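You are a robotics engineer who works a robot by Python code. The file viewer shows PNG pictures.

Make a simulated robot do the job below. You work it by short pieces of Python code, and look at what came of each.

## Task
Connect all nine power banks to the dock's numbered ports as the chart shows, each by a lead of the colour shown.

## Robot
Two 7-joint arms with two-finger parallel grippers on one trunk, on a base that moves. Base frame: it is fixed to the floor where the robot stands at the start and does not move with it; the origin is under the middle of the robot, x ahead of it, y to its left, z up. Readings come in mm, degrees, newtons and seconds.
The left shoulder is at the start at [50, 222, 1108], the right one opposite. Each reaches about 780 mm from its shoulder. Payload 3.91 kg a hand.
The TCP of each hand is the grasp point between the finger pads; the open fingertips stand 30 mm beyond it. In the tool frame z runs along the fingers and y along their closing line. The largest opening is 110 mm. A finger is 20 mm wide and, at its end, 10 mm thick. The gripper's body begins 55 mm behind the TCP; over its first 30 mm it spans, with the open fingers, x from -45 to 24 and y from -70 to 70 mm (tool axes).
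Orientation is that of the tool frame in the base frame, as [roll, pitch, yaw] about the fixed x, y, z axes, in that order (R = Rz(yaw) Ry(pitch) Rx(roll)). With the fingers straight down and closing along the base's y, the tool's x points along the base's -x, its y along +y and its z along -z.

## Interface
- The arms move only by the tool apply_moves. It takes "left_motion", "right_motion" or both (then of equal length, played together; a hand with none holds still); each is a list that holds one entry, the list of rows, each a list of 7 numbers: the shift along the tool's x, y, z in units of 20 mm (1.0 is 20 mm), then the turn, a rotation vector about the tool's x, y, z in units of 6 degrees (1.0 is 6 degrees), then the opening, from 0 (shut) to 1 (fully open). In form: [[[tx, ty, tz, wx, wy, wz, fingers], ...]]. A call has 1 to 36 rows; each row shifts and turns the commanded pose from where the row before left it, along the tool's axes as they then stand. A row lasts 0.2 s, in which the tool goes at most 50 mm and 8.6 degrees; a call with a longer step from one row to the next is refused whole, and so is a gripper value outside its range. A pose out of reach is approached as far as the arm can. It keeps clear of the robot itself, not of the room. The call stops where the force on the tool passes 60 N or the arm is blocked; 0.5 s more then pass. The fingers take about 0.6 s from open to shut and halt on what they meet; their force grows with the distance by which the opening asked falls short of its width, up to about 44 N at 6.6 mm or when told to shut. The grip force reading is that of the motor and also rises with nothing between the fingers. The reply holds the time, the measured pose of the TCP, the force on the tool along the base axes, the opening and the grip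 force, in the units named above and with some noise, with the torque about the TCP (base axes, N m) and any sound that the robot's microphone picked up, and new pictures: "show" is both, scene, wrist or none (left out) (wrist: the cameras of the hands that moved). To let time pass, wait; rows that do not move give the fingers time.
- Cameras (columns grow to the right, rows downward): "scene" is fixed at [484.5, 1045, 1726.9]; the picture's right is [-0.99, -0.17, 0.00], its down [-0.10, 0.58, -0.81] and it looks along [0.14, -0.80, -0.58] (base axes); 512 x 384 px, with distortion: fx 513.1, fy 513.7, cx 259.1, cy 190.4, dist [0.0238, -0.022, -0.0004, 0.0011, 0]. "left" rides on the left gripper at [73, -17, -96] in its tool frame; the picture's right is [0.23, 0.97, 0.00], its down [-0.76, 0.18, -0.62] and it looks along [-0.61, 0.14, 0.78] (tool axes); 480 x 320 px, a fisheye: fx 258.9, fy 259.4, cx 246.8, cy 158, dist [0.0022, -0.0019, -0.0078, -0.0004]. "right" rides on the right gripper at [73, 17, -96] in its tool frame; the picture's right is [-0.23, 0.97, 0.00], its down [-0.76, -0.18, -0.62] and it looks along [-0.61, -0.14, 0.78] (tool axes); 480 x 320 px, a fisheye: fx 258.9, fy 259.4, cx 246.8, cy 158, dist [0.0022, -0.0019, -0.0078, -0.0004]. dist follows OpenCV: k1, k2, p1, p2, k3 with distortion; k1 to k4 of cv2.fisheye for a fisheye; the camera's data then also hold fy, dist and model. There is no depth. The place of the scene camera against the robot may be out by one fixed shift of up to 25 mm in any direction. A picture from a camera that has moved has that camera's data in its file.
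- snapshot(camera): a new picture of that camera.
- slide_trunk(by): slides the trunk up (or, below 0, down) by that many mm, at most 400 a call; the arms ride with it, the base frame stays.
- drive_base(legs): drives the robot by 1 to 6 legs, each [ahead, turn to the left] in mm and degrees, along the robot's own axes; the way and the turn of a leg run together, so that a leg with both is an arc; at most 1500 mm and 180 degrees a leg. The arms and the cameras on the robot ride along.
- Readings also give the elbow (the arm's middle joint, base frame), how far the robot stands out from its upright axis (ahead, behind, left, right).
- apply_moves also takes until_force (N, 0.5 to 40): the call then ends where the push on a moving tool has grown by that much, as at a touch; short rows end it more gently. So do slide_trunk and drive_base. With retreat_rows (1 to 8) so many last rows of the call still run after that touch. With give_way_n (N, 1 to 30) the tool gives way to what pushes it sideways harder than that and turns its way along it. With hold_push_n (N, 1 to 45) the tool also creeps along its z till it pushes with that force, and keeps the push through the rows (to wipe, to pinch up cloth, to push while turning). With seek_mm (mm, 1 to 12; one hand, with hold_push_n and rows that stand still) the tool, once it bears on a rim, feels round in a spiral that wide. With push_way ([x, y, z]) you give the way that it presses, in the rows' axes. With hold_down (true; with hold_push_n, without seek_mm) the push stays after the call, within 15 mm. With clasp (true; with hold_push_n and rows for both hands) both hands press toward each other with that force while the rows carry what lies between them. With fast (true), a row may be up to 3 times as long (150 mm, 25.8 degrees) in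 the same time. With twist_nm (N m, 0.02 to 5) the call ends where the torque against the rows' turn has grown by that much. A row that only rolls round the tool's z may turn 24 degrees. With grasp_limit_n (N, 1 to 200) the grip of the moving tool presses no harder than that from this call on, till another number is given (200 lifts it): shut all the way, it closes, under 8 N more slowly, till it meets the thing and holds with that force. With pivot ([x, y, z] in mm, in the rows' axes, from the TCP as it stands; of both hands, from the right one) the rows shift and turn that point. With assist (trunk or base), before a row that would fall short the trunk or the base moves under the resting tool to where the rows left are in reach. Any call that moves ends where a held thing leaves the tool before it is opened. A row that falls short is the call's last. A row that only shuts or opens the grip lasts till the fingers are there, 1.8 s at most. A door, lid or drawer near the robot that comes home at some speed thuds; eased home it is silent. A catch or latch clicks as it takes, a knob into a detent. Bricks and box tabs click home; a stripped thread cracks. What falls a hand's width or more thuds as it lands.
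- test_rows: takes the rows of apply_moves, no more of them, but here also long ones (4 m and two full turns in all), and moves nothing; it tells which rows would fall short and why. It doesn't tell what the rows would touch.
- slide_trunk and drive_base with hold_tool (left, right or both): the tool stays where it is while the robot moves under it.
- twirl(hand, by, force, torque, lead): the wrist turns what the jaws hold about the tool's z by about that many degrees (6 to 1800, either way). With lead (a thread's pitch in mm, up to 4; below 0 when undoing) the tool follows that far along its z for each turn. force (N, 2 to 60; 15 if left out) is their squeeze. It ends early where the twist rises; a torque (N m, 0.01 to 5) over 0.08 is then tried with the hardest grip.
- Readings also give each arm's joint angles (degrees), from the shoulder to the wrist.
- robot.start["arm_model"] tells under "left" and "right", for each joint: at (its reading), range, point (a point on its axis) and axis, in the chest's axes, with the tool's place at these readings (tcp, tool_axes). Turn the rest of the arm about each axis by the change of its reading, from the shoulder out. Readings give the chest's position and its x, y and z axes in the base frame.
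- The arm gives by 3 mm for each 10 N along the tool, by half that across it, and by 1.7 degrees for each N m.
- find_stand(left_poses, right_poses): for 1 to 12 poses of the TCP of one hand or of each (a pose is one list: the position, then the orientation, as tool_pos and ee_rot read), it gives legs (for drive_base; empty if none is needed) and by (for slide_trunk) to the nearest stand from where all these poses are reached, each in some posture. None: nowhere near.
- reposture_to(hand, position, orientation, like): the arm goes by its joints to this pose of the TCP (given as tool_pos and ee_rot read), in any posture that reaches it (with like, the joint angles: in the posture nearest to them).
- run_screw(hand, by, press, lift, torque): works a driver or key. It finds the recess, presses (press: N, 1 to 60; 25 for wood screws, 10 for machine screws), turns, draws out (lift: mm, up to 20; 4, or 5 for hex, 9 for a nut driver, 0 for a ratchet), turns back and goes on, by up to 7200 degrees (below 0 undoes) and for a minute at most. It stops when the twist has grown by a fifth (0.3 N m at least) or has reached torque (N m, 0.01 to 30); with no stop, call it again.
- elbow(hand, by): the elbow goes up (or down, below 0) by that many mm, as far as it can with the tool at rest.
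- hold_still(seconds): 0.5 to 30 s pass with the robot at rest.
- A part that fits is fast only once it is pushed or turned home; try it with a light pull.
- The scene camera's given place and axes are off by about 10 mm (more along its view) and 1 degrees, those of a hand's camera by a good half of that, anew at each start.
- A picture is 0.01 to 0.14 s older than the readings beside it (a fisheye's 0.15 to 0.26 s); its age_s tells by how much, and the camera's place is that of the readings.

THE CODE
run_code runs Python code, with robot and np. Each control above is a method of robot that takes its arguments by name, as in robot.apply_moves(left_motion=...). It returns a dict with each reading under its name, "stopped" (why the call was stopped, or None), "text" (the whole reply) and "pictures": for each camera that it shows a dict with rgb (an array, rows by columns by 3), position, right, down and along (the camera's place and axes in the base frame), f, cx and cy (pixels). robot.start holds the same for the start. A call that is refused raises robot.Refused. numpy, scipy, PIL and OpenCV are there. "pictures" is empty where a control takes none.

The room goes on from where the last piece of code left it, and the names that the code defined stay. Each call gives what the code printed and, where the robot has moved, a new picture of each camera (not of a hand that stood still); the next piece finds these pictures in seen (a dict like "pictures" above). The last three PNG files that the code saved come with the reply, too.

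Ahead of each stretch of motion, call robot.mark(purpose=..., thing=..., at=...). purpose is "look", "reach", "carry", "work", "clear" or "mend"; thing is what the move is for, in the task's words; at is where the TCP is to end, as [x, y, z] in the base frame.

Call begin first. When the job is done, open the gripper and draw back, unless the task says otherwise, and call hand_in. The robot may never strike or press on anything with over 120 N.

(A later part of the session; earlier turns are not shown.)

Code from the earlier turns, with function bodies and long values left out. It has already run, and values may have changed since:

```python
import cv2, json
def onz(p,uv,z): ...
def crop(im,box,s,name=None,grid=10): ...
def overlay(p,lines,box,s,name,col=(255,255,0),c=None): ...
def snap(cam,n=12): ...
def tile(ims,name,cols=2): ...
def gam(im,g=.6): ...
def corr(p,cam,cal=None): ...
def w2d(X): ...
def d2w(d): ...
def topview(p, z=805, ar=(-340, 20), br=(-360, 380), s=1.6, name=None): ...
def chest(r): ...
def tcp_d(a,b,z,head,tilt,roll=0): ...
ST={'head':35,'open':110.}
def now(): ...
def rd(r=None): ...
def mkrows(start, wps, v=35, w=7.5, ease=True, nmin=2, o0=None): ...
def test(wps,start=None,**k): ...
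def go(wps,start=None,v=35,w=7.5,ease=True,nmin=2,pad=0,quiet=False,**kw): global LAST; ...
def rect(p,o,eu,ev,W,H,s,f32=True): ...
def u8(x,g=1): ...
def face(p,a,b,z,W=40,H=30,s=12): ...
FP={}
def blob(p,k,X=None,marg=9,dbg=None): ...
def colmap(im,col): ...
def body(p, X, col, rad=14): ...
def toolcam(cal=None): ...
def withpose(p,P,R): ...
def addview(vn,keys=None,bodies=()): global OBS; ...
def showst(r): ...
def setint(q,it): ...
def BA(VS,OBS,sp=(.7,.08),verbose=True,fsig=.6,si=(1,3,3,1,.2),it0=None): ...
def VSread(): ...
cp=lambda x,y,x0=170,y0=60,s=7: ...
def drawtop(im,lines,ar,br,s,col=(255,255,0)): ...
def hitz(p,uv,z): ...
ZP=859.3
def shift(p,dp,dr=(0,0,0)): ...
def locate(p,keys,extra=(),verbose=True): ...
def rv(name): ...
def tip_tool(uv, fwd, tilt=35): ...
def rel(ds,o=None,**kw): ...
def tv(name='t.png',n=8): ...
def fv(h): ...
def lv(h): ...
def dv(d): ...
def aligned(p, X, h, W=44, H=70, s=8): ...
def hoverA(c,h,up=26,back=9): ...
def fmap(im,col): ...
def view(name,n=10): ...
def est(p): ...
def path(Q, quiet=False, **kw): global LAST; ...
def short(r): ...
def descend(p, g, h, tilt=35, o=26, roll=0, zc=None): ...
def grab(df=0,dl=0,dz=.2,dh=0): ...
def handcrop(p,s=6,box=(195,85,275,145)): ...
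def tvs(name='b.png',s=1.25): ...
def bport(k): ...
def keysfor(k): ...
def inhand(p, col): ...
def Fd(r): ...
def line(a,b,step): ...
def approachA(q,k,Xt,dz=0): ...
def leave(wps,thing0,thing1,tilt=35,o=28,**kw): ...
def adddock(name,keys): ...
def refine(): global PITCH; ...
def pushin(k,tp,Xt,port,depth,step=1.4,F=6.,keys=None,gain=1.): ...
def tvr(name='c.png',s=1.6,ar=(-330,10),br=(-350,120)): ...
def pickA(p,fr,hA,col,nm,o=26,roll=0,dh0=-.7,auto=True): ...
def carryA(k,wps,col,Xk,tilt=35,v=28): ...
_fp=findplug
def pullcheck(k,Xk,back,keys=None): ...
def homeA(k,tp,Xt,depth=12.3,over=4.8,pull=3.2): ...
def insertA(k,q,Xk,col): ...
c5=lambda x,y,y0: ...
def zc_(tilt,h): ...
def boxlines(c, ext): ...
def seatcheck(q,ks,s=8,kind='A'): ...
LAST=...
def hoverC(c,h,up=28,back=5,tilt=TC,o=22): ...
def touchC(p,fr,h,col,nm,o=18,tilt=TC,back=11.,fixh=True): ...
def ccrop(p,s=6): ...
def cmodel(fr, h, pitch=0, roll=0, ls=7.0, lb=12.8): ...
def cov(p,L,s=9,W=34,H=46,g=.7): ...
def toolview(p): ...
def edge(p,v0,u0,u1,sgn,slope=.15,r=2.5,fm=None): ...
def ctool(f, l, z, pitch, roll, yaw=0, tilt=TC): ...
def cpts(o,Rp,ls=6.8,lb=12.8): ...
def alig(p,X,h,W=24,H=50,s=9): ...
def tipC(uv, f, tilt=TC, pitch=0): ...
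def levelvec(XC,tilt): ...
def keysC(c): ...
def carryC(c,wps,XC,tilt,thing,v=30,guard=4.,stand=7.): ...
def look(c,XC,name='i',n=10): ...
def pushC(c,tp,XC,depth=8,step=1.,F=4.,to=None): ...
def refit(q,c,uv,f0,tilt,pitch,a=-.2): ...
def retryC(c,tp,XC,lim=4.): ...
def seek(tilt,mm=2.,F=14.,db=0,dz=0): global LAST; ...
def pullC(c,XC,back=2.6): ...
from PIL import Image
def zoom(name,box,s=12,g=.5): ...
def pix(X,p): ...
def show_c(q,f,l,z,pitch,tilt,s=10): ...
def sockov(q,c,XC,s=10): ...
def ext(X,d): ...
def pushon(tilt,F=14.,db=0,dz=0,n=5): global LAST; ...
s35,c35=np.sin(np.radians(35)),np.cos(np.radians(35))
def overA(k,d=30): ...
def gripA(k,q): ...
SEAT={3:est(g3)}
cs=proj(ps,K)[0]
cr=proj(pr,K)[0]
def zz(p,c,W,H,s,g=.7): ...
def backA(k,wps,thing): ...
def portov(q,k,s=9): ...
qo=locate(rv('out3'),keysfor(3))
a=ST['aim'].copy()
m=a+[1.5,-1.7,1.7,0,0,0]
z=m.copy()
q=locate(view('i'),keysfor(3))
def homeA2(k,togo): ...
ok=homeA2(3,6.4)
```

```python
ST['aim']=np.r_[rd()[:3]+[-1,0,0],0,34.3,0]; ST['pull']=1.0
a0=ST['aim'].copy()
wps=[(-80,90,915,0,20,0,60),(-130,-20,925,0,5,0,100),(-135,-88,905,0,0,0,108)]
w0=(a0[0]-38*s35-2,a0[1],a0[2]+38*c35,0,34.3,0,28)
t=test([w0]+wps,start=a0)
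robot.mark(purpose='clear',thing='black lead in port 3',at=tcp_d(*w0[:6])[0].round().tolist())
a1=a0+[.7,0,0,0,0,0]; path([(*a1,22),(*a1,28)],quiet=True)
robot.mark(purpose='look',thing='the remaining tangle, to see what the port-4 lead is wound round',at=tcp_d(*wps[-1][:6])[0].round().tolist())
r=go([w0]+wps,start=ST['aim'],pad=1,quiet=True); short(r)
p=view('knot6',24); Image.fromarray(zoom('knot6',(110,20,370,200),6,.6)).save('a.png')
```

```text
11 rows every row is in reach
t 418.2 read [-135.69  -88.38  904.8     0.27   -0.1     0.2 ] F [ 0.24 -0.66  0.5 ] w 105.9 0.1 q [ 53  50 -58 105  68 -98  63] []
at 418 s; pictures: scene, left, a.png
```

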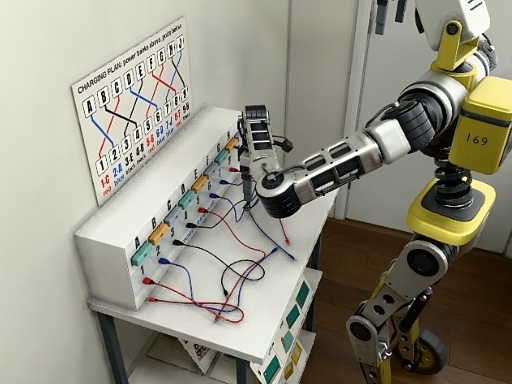

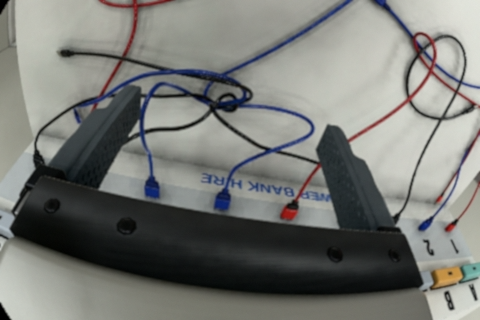

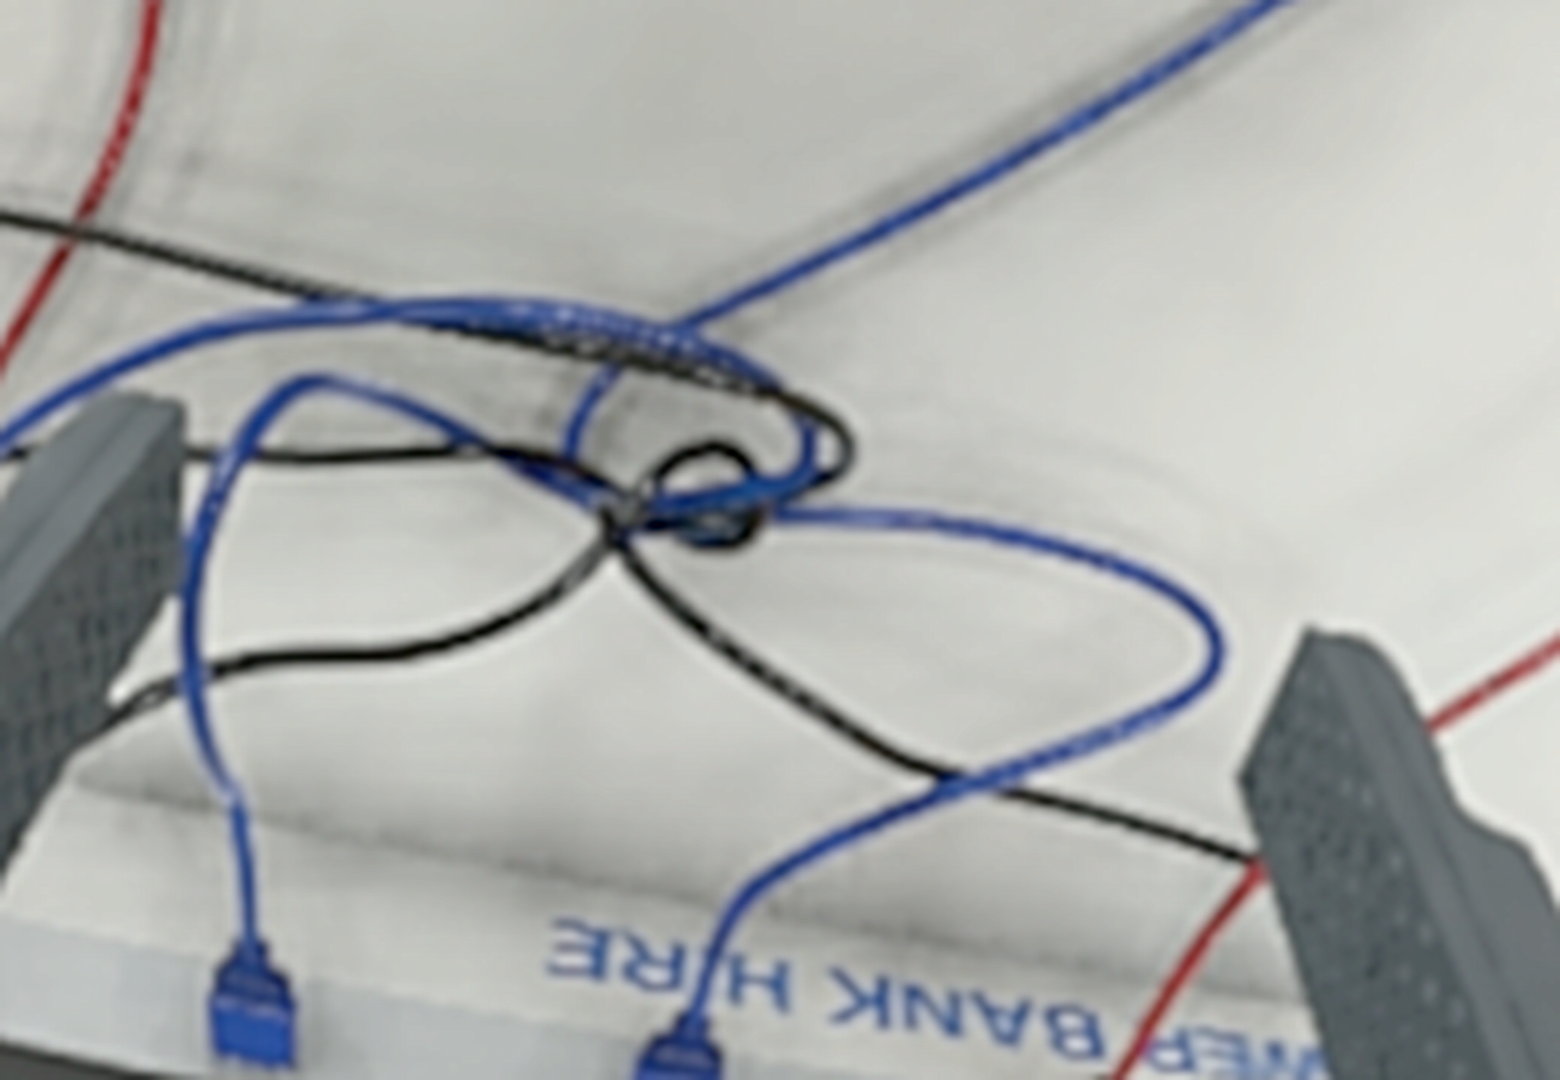

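```python
wps=[(-105,-10,918,0,14,0,65),(-55,55,912,0,33,0,30),overA(4)]
t=test(wps,start=ST['aim'])
robot.mark(purpose='mend',thing='black lead in port 4: take its large plug to draw the lead out of the tangle',at=tcp_d(*wps[-1][:6])[0].round().tolist())
r=go(wps,start=ST['aim'],pad=1,quiet=True); short(r)
q=locate(view('u4',12),['n2','n3','n5','n6']); print(est(q), ST['aim'])
tile(seatcheck(q,[3,4,5])+[cv2.resize(q['rgb'],(432,288))],'a.png',cols=4)
```

```text
8 rows every row is in reach
t 420.5 read [-28.68  72.19 879.5    0.03  34.9    0.08] F [-0.14  0.17  0.2 ] w 28.3 0.2 q [ 38  75 -59 105  42 -52  58] []
locate ['n2', 'n3', 'n5', 'n6'] dp [-0.2   1.54 -0.38] [-0.02  0.01  0.06] res [ 0.12  0.05 -0.04 -0.15 -0.1   0.11  0.14  0.  ]
[-29.17  73.31 879.59   0.12  34.88   0.09] [-28.01  70.87 882.07   0.    35.     0.  ]
at 421 s; pictures: scene, left, a.png
```

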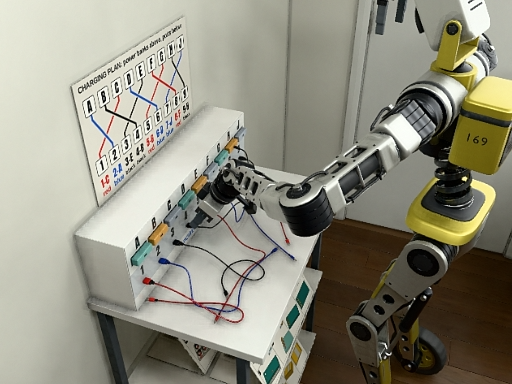

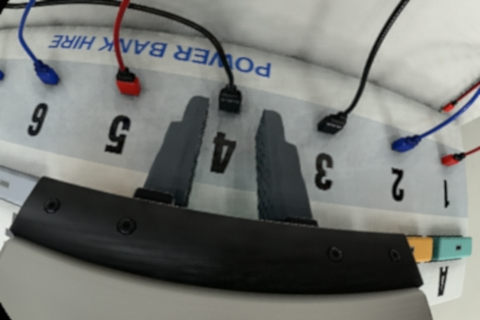

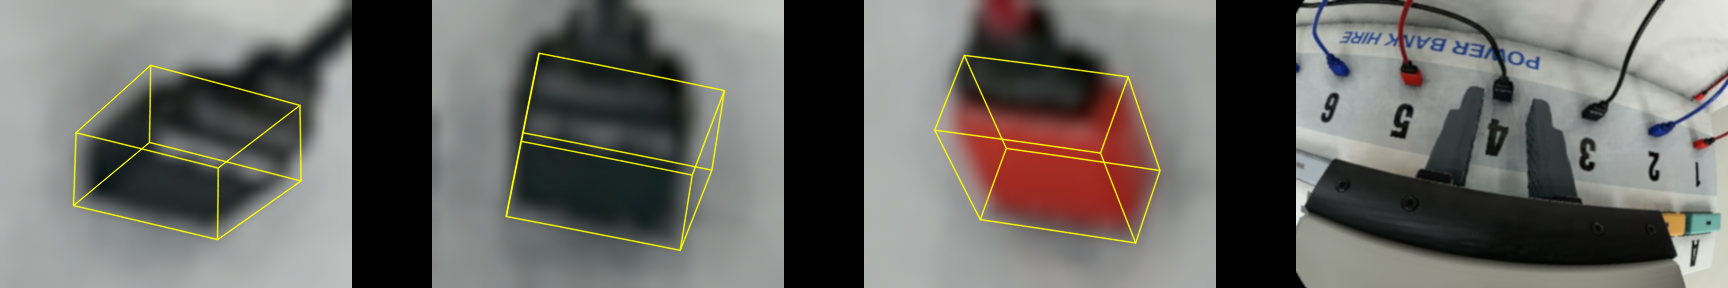

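```python
g4=gripA(4,q); SEAT[4]=est(g4)
if 13<LAST['left_opening']<16.5 if 'left_opening' in LAST else True:
    ST['aim']=np.r_[SEAT[4][:3],0,35,0]
    wps=[(-85,105,876,12,33,0,0),(-130,200,888,48,30,0,0),(-185,330,888,78,28,0,0),(-228,438,880,88,28,0,0)]
    t=test([(-34,72,856,0,35,0,0)]+wps,start=ST['aim'])
    robot.mark(purpose='mend',thing='black lead of port 4: draw it out of the tangle',at=tcp_d(*wps[-1][:6])[0].round().tolist())
    a=ST['aim'].copy(); z=a.copy(); z[0]-=22
    r=path([(*x,0) for x in line(a,z,3)],until_force=35.)
    if not r['stopped'] and 'every row' in t['text']:
        qq=view('out4',10)
        r=go(wps,start=ST['aim'],v=25,w=7,pad=1,quiet=True,until_force=3.5); short(r)
        if r['stopped']: ST['aim']=rd()
ps=tvs('b.png',s=1.6); pr=corr(snap('right',10),'right')
tile([zz(ps,cs,80,100,8),zz(pr,cr,130,100,8)],'a.png')
```

```text
t 422.9 read [-10.88  70.85 860.14   0.09  34.7    0.16] F [-0.53  0.09  0.9 ] w 14.7 43.9 q [ 38  70 -59  98  42 -50  56] []
locate ['n2', 'n3', 'n5'] dp [ 0.73  1.6  -0.34] [-0.01  0.    0.04] res [ 0.14  0.06 -0.13 -0.1   0.06  0.06]
seated hand [-10.53  71.69 859.45   0.13  34.74   0.13]
17 rows every row is in reach
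t 425.1 read [-33.12  69.39 858.37   0.19  34.8    0.16] F [-0.35 -0.28 -0.4 ] w 14.6 44.3 q [ 35  74 -59 104  39 -50  60] ['heard: pop']
t 431.3 read [-119.29  168.21  887.58   39.07   30.6     0.17] F [ 0.36 -1.66  0.2 ] w 14.6 44.5 q [ 30  88 -56 116  42 -68  98] ['stopped in row 8 (left hand): the force on the tool changed by as much as was asked; the c']
at 432 s; pictures: scene, left, b.png
```

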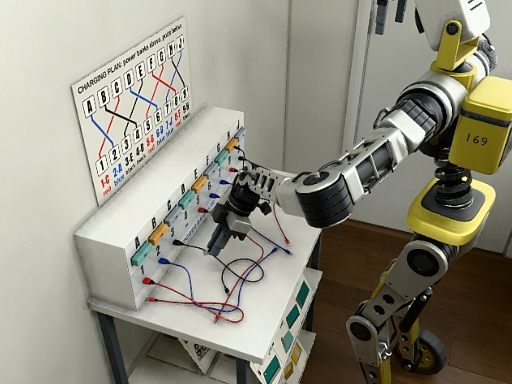

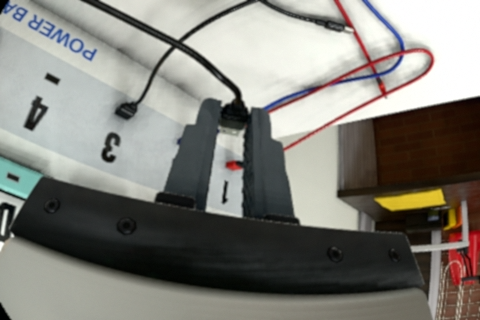

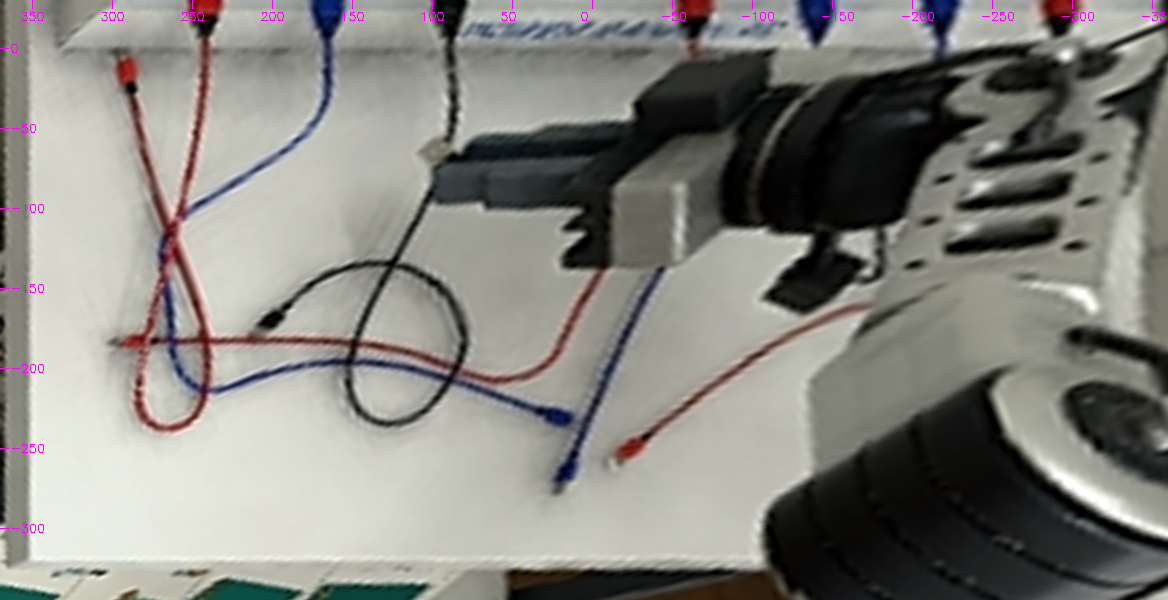

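```python
print(cr)
Image.fromarray(zz(pr,(405,90),140,110,9)).save('a.png')
Image.fromarray(zz(ps,(240,170),90,100,8)).save('b.png')
```

```text
[410.88  88.51]
at 432 s; pictures: a.png, b.png
```

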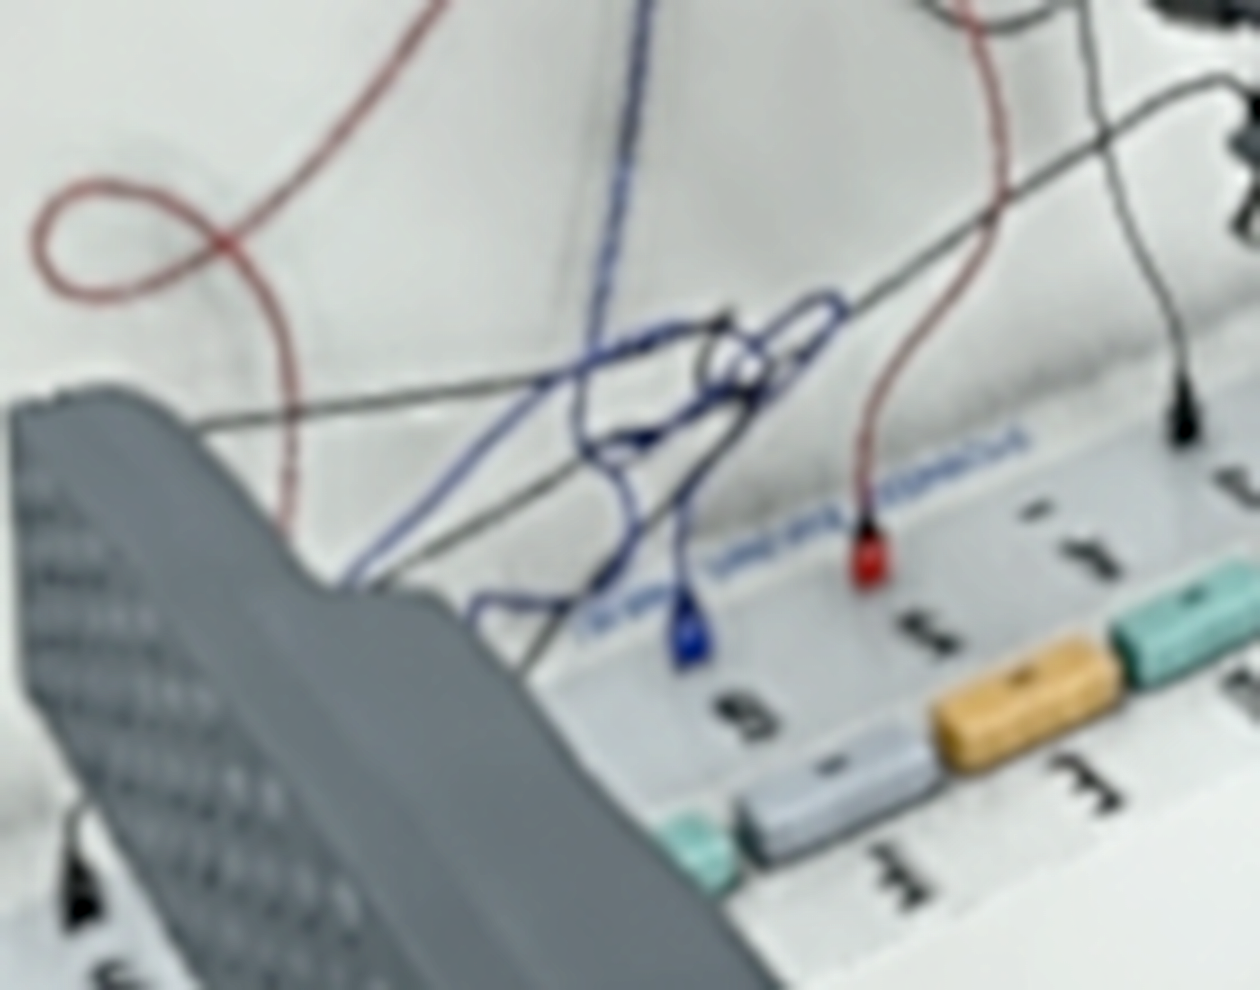

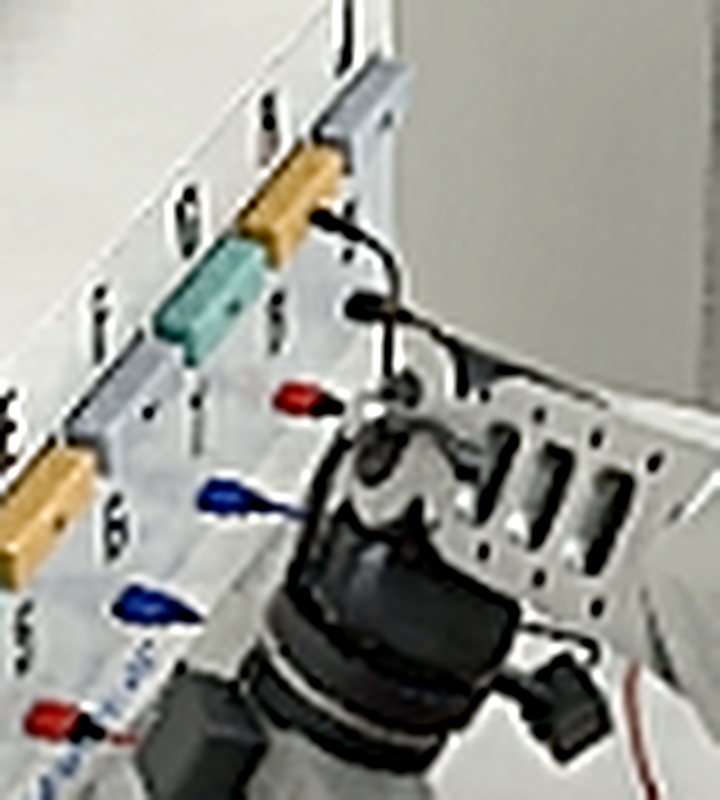

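```python
wps=[(-150,250,890,58,29,0,0),(-185,330,888,78,28,0,0),(-228,438,880,88,28,0,0)]
r=go(wps,start=ST['aim'],v=20,w=7,pad=1,quiet=True,until_force=4.3); short(r)
if r['stopped']: ST['aim']=rd()
ps=tvs('b.png',s=1.6); pr=corr(snap('right',10),'right')
tile([zz(ps,(240,185),80,110,8),zz(pr,(405,90),140,110,8)],'a.png')
```

```text
t 444.0 read [-225.96  440.36  881.11   87.82   28.4     0.09] F [-0.07  0.8  -0.4 ] w 14.6 43.9 q [ 24 104 -70  85  74 -48 104] []
at 444 s; pictures: scene, left, b.png
```

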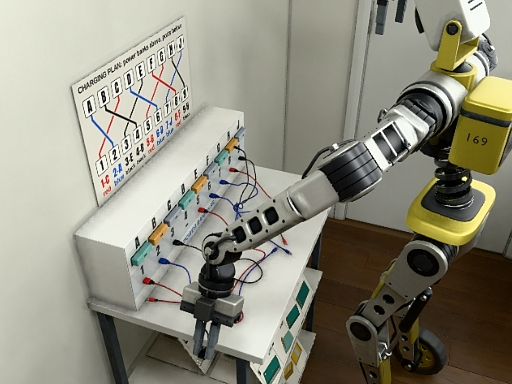

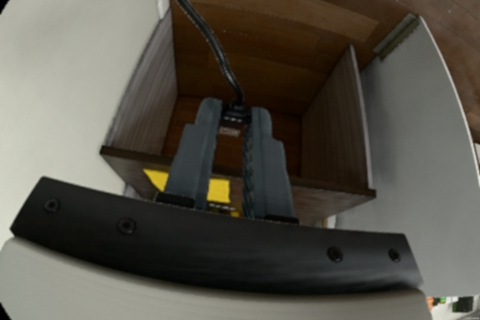

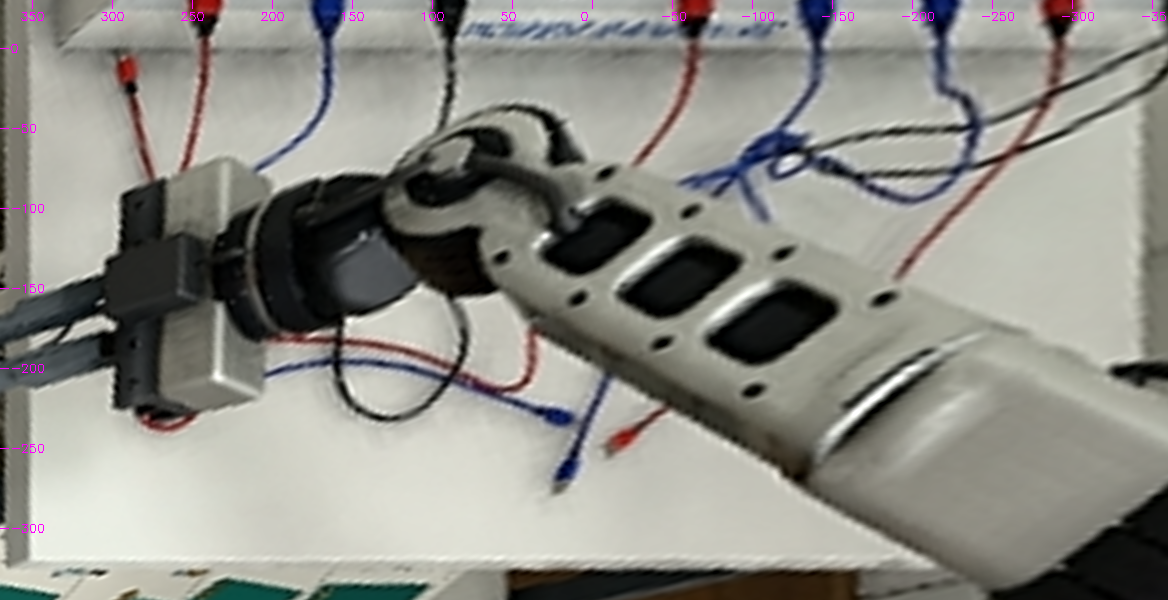

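```python
Image.fromarray(zz(pr,(395,75),170,150,7)).save('a.png')
pr=tvr('c.png',s=2.2,ar=(-300,10),br=(-350,300))
```

```text
at 444 s; pictures: a.png, c.png
```

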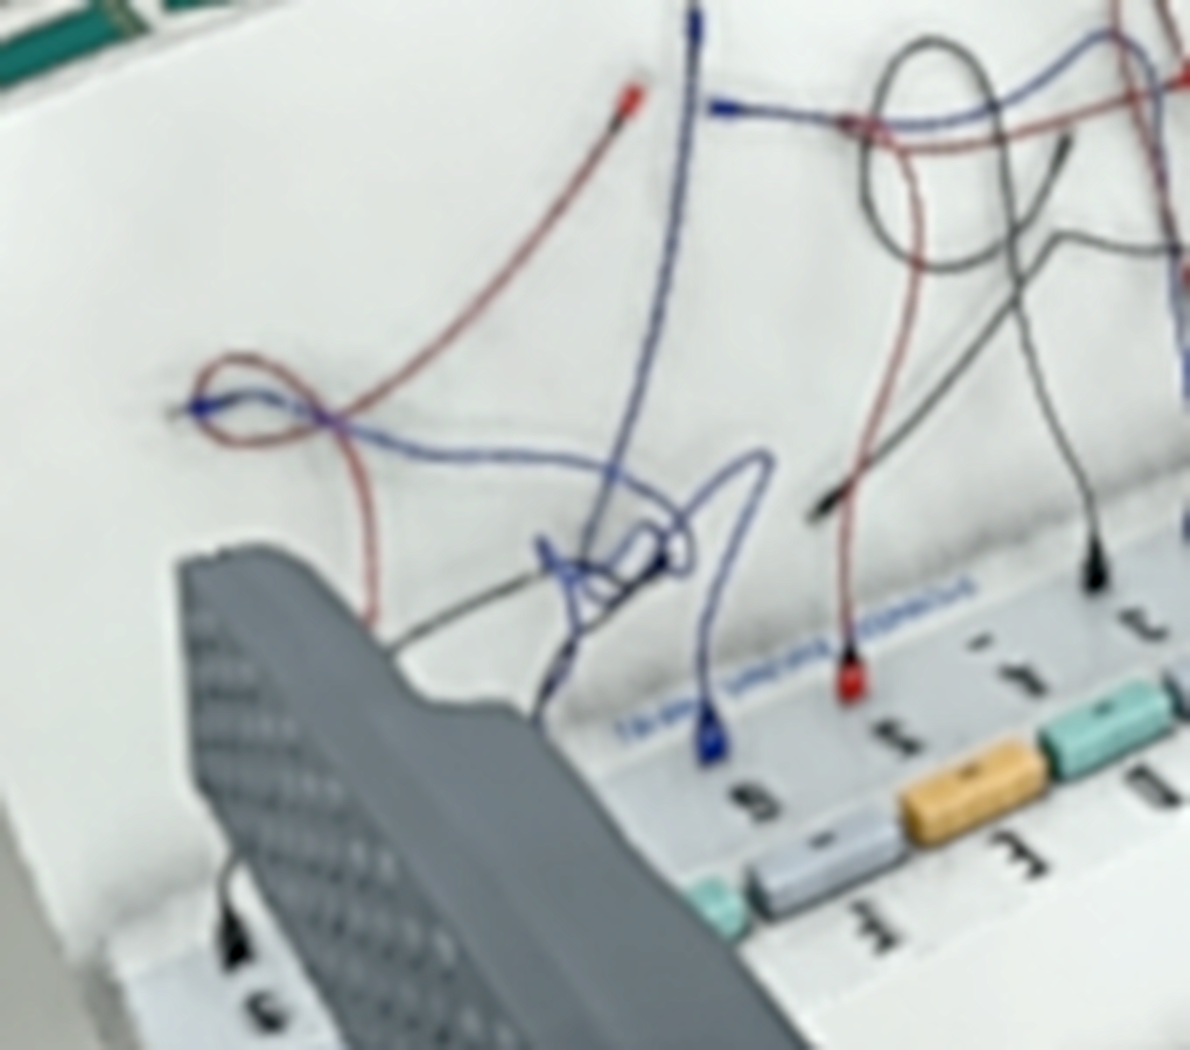

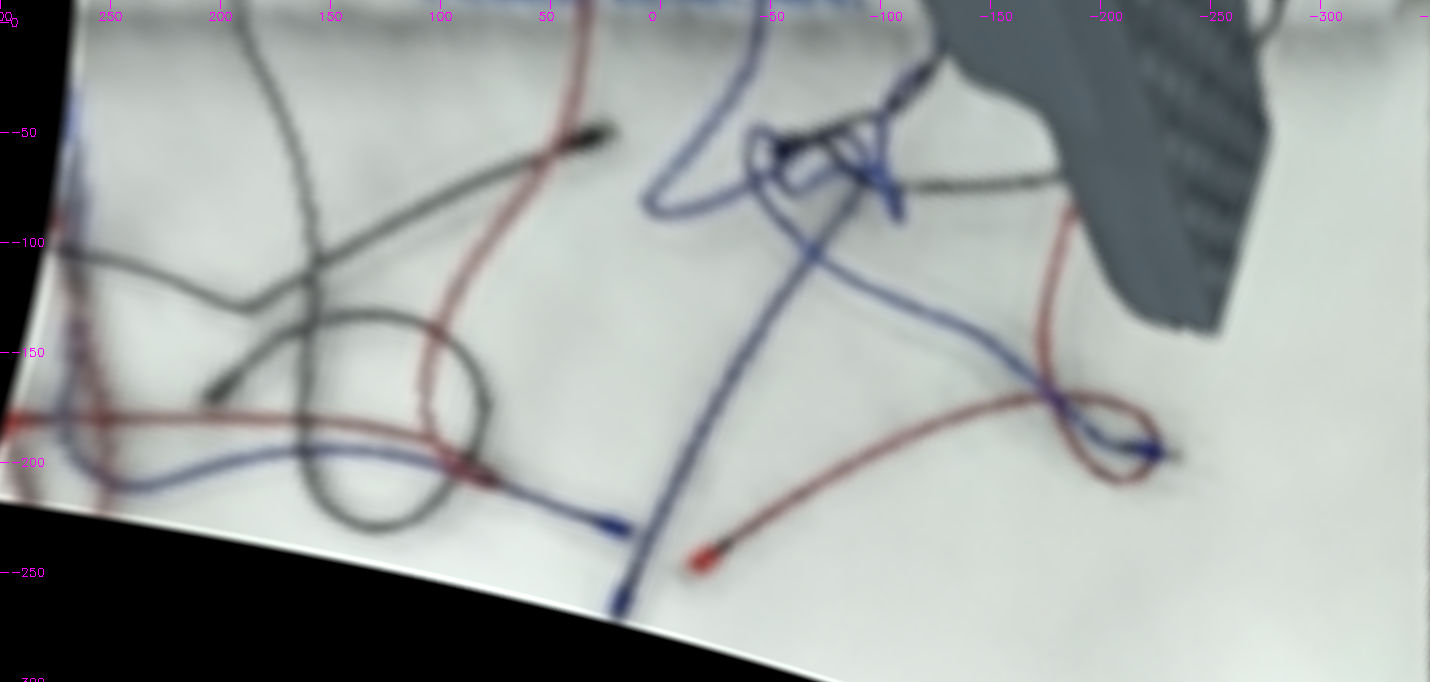

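```python
ST['aim']=np.r_[rd()[:3],88,28,0]
wps=[(-190,330,1020,65,30,0,0),(-150,210,1190,35,33,0,0),(-165,200,1315,15,35,0,0),(-215,250,1315,5,35,0,0)]
t=test(wps,start=ST['aim'],v=32)
if 'every row' in t['text']:
    robot.mark(purpose='mend',thing='black lead of port 4: lift it clear and lay its small plug on the open table',at=tcp_d(*wps[-1][:6])[0].round().tolist())
    r=go(wps,start=ST['aim'],v=32,pad=3,quiet=True); short(r); print(r['left_elbow'],w2d(r['left_elbow']))
    ps=tvs('b.png',s=1.6); pr=corr(snap('right',4),'right')
    tile([cv2.resize(ps['rgb'],(1024,768)),cv2.resize(pr['rgb'],(960,640))],'a.png')
```

```text
21 rows every row is in reach
t 448.8 read [-216.41  247.65 1314.26    4.63   35.1     0.08] F [-0.96 -0.31 -0.2 ] w 14.6 43.9 q [ 59 125 -20 100 111 -93  13] []
[329.0, 361.1, 1314.7] [-564.79  269.48 1314.7 ]
at 450 s; pictures: scene, left, b.png
```

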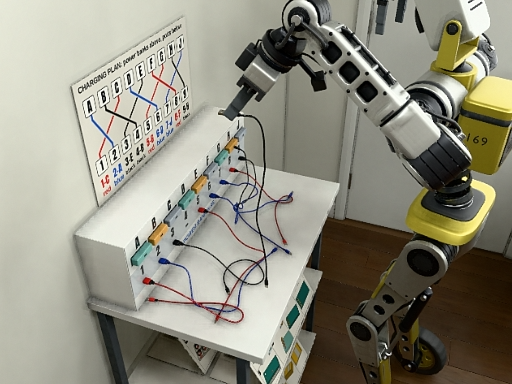

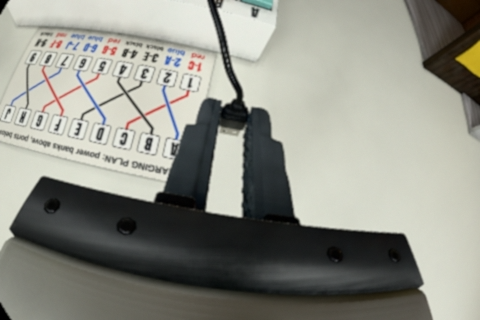

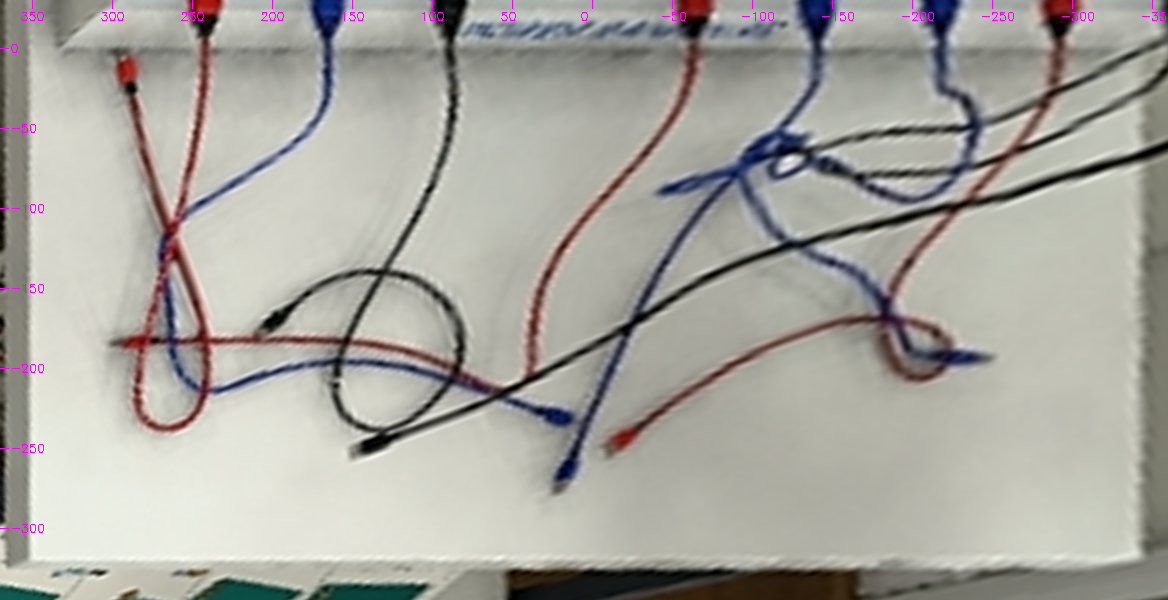

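```python
def ray_z(p,uv,z): return w2d(onz(p,np.array(uv,float),z)) if True else None
try: print(ray_z(ps,(266,286),875))
except Exception as e: print(e)
def backA(k,wps,thing):
    S=SEAT[k]; b=S[1]-2.2; z=S[2]+.5; T=S[4]
    wps=wps+[(-62,b,z+2.5,0,T,0,0),(-44,b,z,0,T,0,0),(-31,b,z,0,T,0,0)]
    t=test(wps,start=ST['aim'],v=28,w=7)
    if 'every row' not in t['text']: return None
    robot.mark(purpose='carry',thing=thing,at=tcp_d(*S)[0].round().tolist())
    r=go(wps,start=ST['aim'],v=28,w=7,pad=1,quiet=True); short(r)
    q=locate(view('ra%d'%k,12),keysfor(k)); print('true',est(q),'seat',S); return q
q=backA(4,[(-210,285,1245,3,35,0,0),(-208,215,1135,0,35,0,0),(-200,125,1040,0,35,0,0),(-160,75,950,0,35,0,0),(-100,68,882,0,35,0,0)],'black lead, large plug back to port 4')
if q is not None:
    tvs('b.png',s=1.6); tile([handcrop(rv('out4')),handcrop(q)]+portov(q,4),'a.png',4)
```

```text
'numpy.ndarray' object is not callable
24 rows left hand would fall short: row 14 (row 14: joint 4 at its end (1 is at the shoulder); short by 19.0 mm and 0.0 degrees; another posture of the arm reaches the last pose; with assist the robot looks for a place from which the rows are in reach)
at 450 s; pictures: scene
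```

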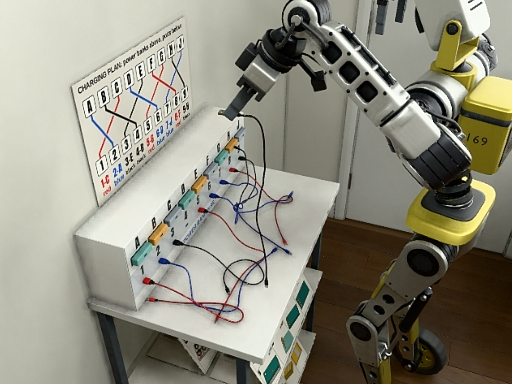

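```python
q=backA(4,[(-215,285,1240,3,27,0,0),(-220,215,1125,0,14,0,0),(-208,128,1030,0,8,0,0),(-160,78,945,0,16,0,0),(-100,68,882,0,30,0,0)],'black lead, large plug back to port 4')
if q is not None:
    tvs('b.png',s=1.6); tile([handcrop(rv('out4')),handcrop(q)]+portov(q,4),'a.png',4)
```

```text
24 rows every row is in reach
t 455.2 read [-33.2   69.52 858.07  -0.43  34.8   -0.  ] F [-0.06 -0.22 -0.2 ] w 14.6 43.4 q [ 39  74 -64 104  40 -49  61] []
locate ['n2', 'n3', 'n5', 'n6'] dp [ 0.18  1.24 -0.2 ] [-0.1   0.02  0.08] res [ 0.2   0.11 -0.13 -0.18  0.02 -0.33  0.02  0.55]
true [-33.05  70.31 858.73  -0.33  34.77  -0.14] seat [-10.53  71.69 859.45   0.13  34.74   0.13]
at 457 s; pictures: scene, left, b.png, a.png
```

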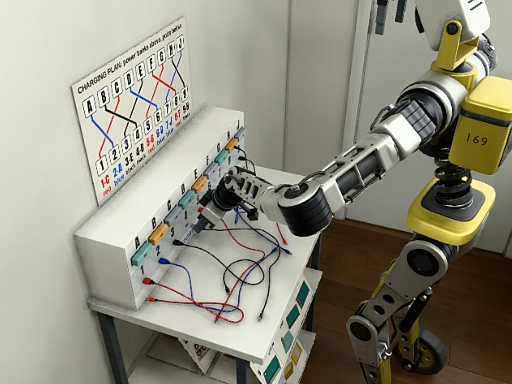

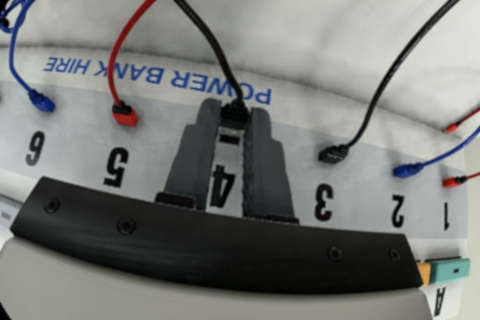

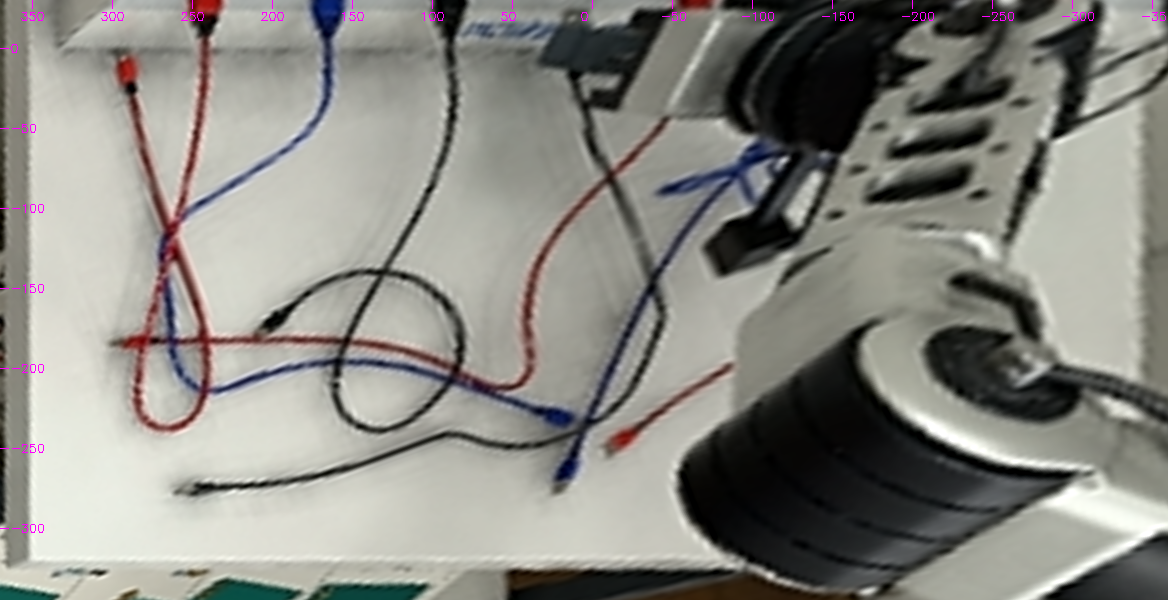

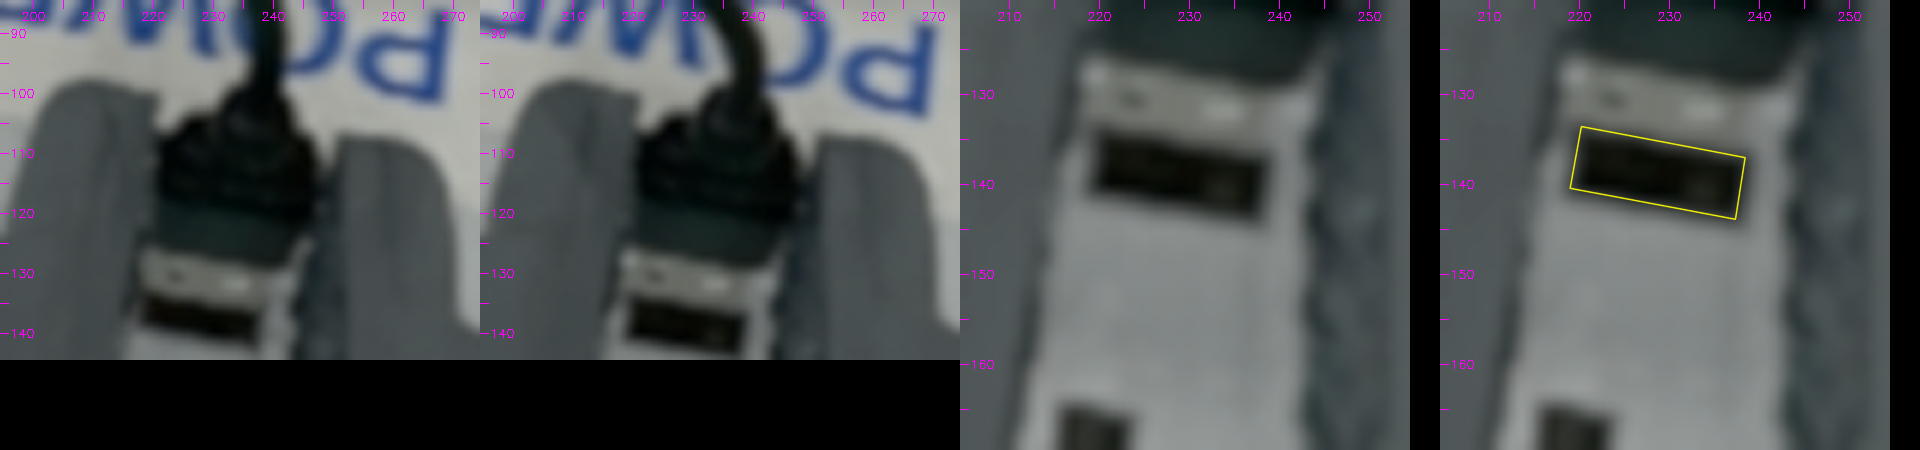

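```python
robot.mark(purpose='work',thing='push the black lead back into port 4',at=tcp_d(*SEAT[4])[0].round().tolist())
e=est(q); a=ST['aim'].copy(); m=a+[6,SEAT[4][1]+.1-e[1],SEAT[4][2]+.3-e[2],0,0,0]; z=m.copy(); z[0]=a[0]+(-14.5-e[0])
r=path([(*x,0) for x in line(a,m,2)+line(m,z,1.4)],until_force=7.5)
q=locate(view('i'),keysfor(4)); e=est(q); print(e)
if e[0]>-20.5 and not r['stopped']:
    ok=homeA2(4,SEAT[4][0]-e[0]); print(ok)
tile(portov(q,4),'a.png')
tvr('c.png',s=2.2,ar=(-300,10),br=(-350,300))
```

```text
t 459.9 read [-16.16  70.69 859.68  -0.26  34.5    0.25] F [-3.97  0.89  1.  ] w 14.6 43.6 q [ 41  72 -63 100  42 -50  57] []
locate ['n2', 'n3', 'n5', 'n6'] dp [-0.35  2.06 -0.09] [-0.28  0.04  0.1 ] res [ 0.15  0.08 -0.06 -0.32  0.03 -0.22 -0.04  0.68]
[-16.98  71.8  859.59  -0.21  34.57  -0.04]
t 461.9 read [ -9.69  69.82 859.76  -0.2   34.1    0.33] F [-10.39   1.25   0.4 ] w 14.6 43.5 q [ 42  71 -63  98  43 -50  56] ['heard: snap']
t 462.7 read [ -9.68  69.84 859.7   -0.31  34.9    0.16] F [ 4.09 -0.97 -3.4 ] w 14.6 43.8 q [ 41  71 -63  98  42 -49  57] []
locate ['n2', 'n3', 'n5'] dp [-0.12  1.99 -0.4 ] [-0.01  0.    0.05] res [ 0.23  0.12 -0.18 -0.18  0.07  0.08]
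[ -9.7   71.88 859.4   -0.26  34.93   0.16] seat [-10.53  71.69 859.45   0.13  34.74   0.13]
True
at 463 s; pictures: scene, left, a.png, c.png
```

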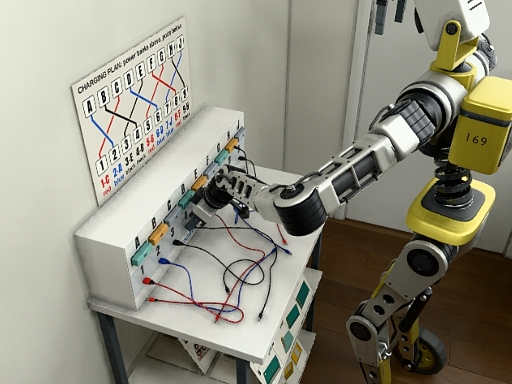

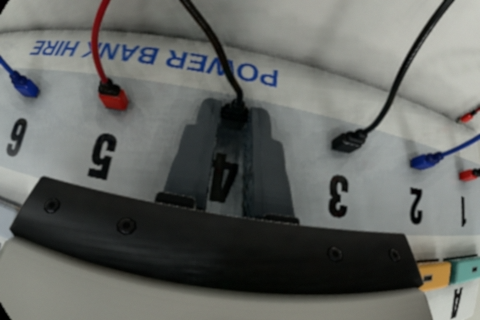

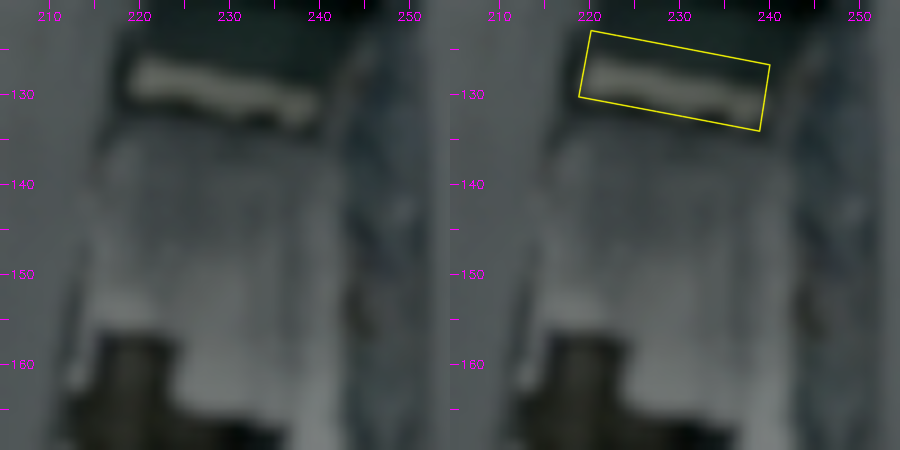

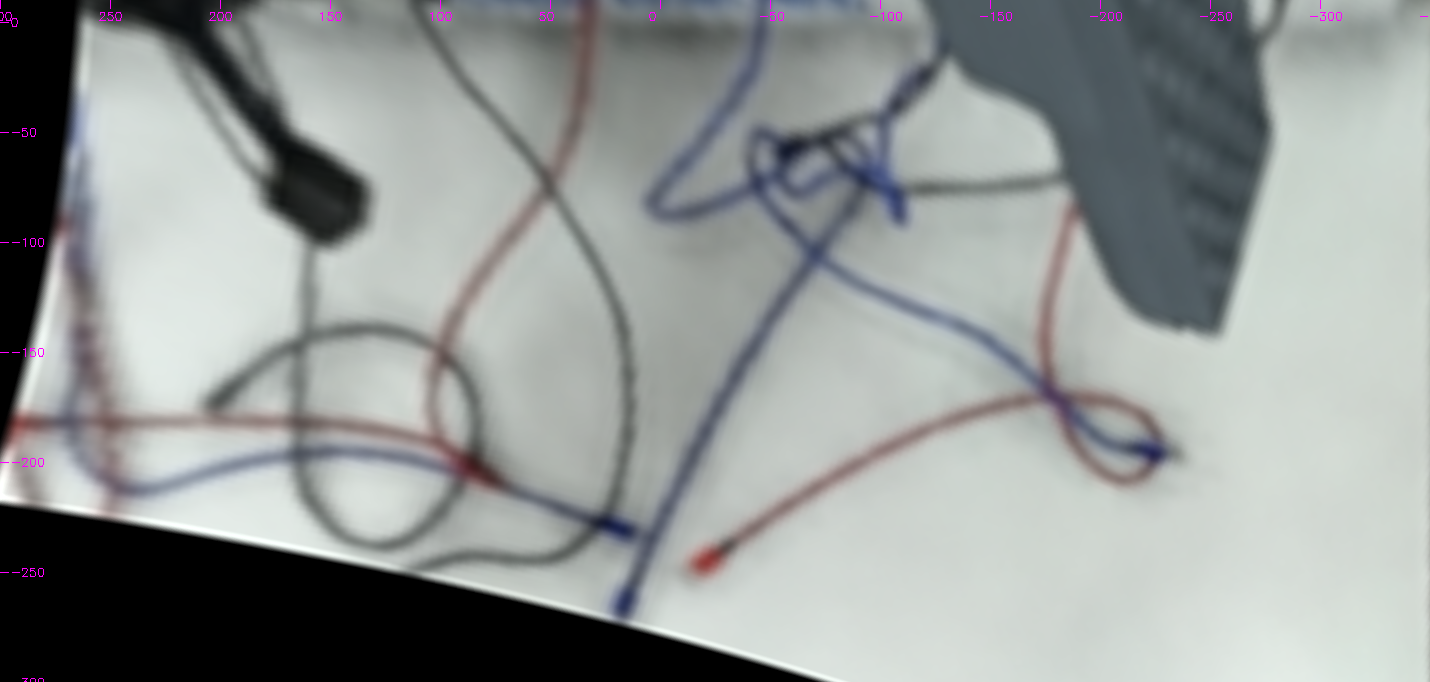

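```python
ST['aim']=np.r_[rd()[:3]+[-1.5,0,.8],0,34.8,0]; ST['pull']=1.5
w=hoverC((-172,200),125,back=7,tilt=8)
r=leave([(-85,115,905,30,25,0,24),(-140,170,880,85,12,0,22),w],'black lead in port 4','small plug of the black lead from port 3',tilt=34.8,o=26)
if r is not None:
    print(w2d(r['left_elbow']))
    p=view('hE',16); fr,h,w_,im=_fp(p,np.array([-176.,205.]),125,'black','C'); print(fr,h,w_)
    tile([im,crop(gam(p['rgb'],.6),(195,70,265,150),7,grid=5)],'a.png')
    topview(p,803,(-215,-135),(160,240),10,name='b.png')
```

```text
20 rows every row is in reach
t 467.8 read [-165.7   189.77  828.29  124.64    8.     -0.2 ] F [ 0.42 -0.52 -0.1 ] w 22.5 0.0 q [ 34  83 -60  94  77 -72 153] []
[-386.96  264.25 1171.1 ]
[-178.39  203.7   805.  ] 130.7105931374996 8.8
at 468 s; pictures: scene, left, a.png, b.png
```

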